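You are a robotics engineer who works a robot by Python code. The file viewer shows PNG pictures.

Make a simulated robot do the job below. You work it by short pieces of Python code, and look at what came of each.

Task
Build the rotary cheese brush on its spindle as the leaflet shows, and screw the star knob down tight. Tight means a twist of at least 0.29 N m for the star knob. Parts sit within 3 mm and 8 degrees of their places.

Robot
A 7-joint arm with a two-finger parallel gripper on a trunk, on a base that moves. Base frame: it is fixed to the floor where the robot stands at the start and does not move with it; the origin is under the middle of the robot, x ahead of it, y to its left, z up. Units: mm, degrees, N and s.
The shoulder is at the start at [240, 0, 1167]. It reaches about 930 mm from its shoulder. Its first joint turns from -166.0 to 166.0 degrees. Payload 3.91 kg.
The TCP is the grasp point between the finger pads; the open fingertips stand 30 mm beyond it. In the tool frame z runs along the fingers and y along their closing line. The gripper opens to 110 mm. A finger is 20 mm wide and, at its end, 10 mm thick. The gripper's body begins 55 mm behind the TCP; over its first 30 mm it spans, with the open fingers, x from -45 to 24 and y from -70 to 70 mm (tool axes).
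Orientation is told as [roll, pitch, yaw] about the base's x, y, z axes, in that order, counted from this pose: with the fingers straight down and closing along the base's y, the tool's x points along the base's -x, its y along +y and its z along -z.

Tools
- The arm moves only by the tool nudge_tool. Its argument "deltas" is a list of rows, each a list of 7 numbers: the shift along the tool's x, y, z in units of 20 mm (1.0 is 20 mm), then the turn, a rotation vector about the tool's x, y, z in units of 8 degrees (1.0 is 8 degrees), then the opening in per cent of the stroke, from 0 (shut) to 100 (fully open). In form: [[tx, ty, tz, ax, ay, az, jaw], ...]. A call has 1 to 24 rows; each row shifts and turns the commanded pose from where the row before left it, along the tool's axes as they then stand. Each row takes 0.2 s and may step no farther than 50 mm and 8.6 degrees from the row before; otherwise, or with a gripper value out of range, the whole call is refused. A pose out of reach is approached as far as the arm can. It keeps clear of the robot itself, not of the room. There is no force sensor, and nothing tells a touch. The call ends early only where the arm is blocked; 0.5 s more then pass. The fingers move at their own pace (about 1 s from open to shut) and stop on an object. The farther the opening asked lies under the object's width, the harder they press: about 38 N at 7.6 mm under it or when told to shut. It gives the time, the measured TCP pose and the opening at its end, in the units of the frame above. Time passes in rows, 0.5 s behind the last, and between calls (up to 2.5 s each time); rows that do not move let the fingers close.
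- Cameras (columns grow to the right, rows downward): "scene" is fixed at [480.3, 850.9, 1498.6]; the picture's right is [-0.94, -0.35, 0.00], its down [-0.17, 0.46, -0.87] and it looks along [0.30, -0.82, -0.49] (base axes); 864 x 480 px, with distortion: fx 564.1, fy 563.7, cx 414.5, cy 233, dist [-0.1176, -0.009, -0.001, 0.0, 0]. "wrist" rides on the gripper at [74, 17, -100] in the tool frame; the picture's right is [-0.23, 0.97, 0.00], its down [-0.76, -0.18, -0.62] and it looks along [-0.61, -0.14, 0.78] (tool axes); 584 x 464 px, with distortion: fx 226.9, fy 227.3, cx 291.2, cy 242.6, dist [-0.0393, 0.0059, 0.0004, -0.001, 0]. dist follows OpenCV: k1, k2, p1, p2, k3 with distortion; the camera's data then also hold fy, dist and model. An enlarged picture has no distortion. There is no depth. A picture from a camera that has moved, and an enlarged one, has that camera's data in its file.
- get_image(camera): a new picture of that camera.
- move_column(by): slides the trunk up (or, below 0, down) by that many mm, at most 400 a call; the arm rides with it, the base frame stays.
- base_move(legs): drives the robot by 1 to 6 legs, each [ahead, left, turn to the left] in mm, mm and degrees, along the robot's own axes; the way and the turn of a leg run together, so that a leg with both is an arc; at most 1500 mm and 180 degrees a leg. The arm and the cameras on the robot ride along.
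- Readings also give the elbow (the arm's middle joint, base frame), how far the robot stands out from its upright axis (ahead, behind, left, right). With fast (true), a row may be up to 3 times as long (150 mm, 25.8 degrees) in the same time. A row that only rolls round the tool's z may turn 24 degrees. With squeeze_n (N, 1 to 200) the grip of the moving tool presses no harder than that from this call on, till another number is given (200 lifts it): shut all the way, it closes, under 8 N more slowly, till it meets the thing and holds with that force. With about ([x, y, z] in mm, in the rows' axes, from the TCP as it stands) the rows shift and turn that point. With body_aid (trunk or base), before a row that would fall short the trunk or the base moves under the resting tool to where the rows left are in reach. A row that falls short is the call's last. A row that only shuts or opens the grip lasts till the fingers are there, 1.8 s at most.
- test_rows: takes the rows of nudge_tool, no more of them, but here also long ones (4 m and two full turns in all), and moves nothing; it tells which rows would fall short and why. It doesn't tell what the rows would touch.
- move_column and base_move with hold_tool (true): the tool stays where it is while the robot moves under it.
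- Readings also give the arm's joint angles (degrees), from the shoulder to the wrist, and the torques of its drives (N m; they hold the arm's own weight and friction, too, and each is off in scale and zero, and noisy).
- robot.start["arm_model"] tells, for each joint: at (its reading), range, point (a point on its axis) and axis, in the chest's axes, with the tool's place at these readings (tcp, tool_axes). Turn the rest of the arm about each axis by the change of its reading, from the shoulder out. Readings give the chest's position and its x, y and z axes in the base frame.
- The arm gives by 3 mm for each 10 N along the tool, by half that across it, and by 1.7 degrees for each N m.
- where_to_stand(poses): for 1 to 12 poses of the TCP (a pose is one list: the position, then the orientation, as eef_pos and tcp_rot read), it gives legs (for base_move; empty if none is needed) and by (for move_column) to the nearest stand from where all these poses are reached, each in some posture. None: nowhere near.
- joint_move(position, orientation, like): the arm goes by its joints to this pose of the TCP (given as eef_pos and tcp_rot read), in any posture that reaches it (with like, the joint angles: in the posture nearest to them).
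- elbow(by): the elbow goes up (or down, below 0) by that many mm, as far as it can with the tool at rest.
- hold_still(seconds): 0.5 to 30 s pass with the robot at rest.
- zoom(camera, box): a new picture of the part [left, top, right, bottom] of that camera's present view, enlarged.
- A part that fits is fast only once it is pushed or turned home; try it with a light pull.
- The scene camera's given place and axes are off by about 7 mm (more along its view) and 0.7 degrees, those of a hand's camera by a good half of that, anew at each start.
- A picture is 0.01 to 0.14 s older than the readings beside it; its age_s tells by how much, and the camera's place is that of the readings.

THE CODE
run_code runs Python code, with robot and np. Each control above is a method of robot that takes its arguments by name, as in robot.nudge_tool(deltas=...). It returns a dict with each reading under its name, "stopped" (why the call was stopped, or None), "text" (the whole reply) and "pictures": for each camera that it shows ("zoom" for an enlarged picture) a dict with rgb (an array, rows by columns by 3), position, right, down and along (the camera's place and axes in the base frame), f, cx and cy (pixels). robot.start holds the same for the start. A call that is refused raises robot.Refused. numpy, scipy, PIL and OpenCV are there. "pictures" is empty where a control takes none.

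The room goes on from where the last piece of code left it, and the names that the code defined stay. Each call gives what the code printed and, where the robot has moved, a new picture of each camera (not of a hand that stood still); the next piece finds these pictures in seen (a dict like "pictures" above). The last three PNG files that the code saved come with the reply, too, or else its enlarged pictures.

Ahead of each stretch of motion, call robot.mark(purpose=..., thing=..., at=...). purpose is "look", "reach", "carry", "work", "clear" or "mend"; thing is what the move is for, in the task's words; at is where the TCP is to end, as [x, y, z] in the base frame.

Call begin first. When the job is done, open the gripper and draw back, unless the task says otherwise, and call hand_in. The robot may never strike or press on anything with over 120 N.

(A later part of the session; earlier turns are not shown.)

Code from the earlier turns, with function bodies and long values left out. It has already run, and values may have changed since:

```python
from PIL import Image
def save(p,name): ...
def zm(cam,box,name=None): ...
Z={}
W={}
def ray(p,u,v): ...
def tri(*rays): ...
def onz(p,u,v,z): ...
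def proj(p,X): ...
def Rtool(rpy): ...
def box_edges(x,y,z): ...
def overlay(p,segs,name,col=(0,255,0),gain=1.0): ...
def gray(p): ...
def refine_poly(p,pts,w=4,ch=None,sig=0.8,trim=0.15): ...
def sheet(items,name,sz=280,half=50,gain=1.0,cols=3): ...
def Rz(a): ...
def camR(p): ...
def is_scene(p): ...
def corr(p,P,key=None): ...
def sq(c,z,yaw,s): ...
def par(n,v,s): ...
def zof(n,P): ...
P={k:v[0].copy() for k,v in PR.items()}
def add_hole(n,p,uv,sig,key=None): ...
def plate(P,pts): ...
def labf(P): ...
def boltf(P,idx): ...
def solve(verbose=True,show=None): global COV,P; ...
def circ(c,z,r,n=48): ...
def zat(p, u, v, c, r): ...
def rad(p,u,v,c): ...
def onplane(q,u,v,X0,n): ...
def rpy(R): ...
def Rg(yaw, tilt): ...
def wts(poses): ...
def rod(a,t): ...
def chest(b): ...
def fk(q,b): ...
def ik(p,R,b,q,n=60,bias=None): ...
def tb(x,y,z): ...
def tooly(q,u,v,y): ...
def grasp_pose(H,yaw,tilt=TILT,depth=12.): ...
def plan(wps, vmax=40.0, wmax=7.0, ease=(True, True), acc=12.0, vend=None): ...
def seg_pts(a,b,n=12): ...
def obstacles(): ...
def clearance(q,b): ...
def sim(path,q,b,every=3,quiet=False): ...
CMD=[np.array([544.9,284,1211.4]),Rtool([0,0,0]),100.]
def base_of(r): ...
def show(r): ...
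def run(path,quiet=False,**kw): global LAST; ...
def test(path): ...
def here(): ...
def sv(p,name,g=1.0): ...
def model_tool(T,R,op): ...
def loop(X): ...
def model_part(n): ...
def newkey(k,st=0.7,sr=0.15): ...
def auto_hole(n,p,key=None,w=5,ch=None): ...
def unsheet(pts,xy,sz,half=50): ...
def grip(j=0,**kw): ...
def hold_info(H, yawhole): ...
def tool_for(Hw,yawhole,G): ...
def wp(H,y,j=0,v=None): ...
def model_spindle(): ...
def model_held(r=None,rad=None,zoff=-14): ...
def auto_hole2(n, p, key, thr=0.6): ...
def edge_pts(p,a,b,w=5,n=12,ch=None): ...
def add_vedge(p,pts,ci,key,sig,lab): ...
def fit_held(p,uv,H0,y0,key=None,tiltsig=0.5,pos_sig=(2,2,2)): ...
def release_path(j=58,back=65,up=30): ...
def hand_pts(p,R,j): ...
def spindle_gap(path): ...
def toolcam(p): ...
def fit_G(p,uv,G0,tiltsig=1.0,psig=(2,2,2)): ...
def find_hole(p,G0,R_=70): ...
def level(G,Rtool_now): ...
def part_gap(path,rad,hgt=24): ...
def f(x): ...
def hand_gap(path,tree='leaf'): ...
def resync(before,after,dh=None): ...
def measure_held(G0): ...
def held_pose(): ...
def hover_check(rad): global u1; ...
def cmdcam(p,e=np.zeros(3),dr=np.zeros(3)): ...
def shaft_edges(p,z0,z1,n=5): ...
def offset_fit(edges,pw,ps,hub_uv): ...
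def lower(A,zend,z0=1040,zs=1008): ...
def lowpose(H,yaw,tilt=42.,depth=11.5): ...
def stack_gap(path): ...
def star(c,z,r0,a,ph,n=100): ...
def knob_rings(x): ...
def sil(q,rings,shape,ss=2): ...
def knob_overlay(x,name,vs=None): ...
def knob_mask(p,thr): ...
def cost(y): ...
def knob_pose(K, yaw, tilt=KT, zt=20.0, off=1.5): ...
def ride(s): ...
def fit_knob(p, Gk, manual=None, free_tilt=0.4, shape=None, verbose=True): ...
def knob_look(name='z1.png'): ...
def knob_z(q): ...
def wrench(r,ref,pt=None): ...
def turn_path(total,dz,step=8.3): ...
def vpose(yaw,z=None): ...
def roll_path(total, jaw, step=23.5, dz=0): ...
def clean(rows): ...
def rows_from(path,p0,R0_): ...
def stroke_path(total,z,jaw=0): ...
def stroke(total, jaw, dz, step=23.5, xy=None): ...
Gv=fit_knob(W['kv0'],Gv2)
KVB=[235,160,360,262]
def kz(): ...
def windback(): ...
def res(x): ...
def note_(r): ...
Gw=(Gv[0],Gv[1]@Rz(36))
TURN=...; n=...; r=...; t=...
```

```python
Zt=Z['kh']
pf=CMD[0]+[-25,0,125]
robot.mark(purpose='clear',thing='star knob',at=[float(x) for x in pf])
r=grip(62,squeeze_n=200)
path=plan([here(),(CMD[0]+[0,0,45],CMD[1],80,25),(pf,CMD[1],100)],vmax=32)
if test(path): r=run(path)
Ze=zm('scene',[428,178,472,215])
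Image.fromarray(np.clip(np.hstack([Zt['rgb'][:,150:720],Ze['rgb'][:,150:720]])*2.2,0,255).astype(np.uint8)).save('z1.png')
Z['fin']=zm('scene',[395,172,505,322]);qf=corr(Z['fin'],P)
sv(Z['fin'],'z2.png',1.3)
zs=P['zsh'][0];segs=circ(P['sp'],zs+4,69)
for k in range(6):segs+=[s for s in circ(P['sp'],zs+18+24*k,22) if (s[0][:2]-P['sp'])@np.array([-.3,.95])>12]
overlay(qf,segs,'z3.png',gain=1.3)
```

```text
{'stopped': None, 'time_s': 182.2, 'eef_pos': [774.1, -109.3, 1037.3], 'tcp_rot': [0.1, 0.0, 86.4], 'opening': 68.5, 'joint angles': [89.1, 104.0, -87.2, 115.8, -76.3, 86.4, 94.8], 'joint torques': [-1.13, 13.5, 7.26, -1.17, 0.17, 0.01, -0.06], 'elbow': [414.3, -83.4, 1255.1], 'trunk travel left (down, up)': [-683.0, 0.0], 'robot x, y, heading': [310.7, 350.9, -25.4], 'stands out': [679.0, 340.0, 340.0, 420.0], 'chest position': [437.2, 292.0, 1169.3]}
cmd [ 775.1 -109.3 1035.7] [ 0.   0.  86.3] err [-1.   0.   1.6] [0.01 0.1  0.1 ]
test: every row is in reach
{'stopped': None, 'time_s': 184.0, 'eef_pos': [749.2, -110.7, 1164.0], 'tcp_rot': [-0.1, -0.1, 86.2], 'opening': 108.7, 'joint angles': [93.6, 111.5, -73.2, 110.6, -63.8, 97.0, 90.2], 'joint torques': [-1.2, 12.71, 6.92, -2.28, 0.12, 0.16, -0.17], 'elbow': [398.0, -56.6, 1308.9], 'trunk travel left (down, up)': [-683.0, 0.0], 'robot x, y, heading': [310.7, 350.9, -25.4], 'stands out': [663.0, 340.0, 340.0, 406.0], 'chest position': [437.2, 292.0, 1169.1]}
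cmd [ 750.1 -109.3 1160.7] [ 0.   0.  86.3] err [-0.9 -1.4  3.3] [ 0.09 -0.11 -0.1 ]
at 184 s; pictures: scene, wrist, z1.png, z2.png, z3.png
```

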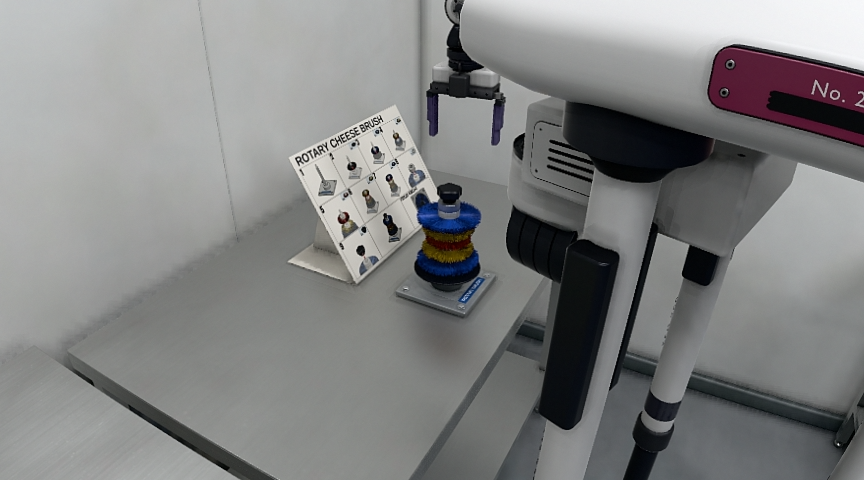

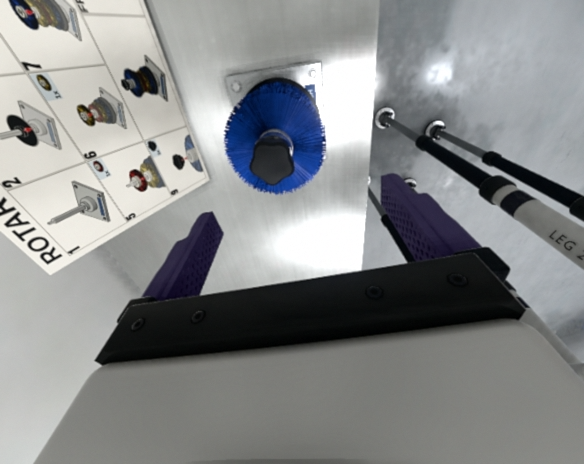

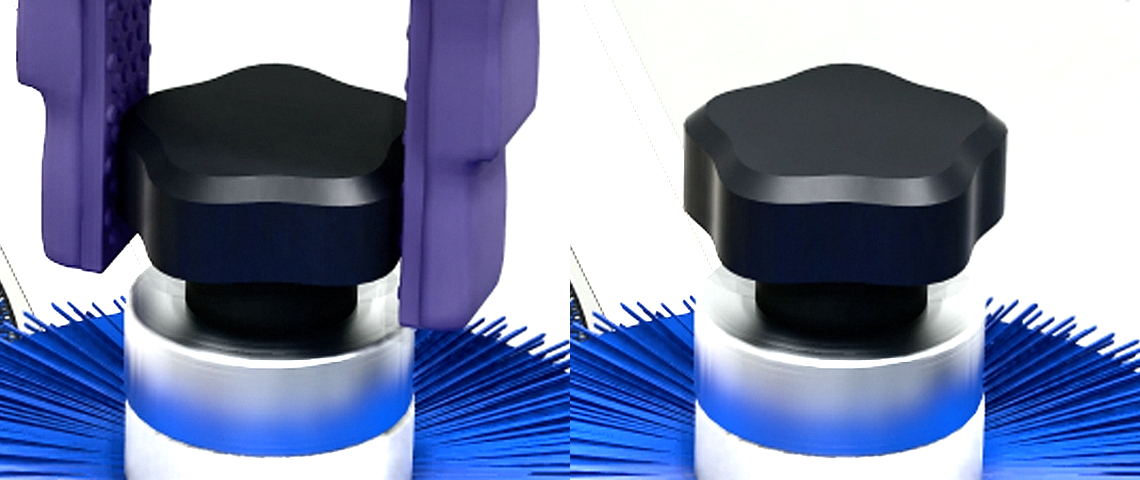

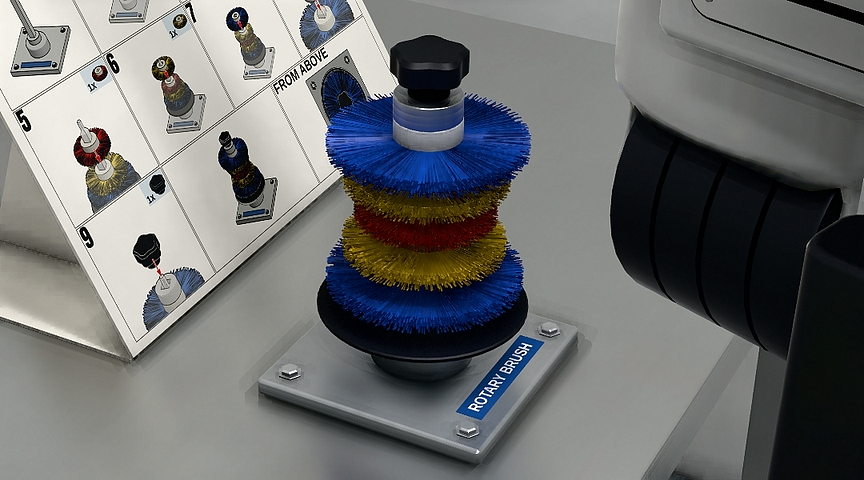

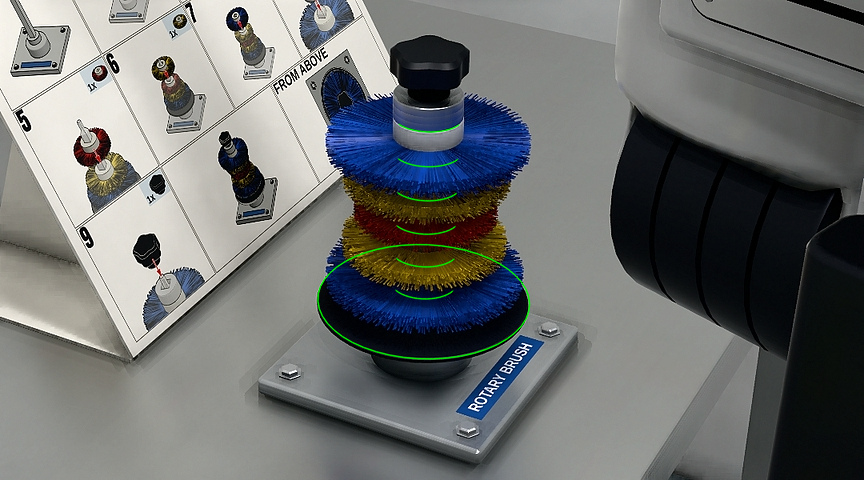

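Request:
hand_in()

```text
Handed in.
```

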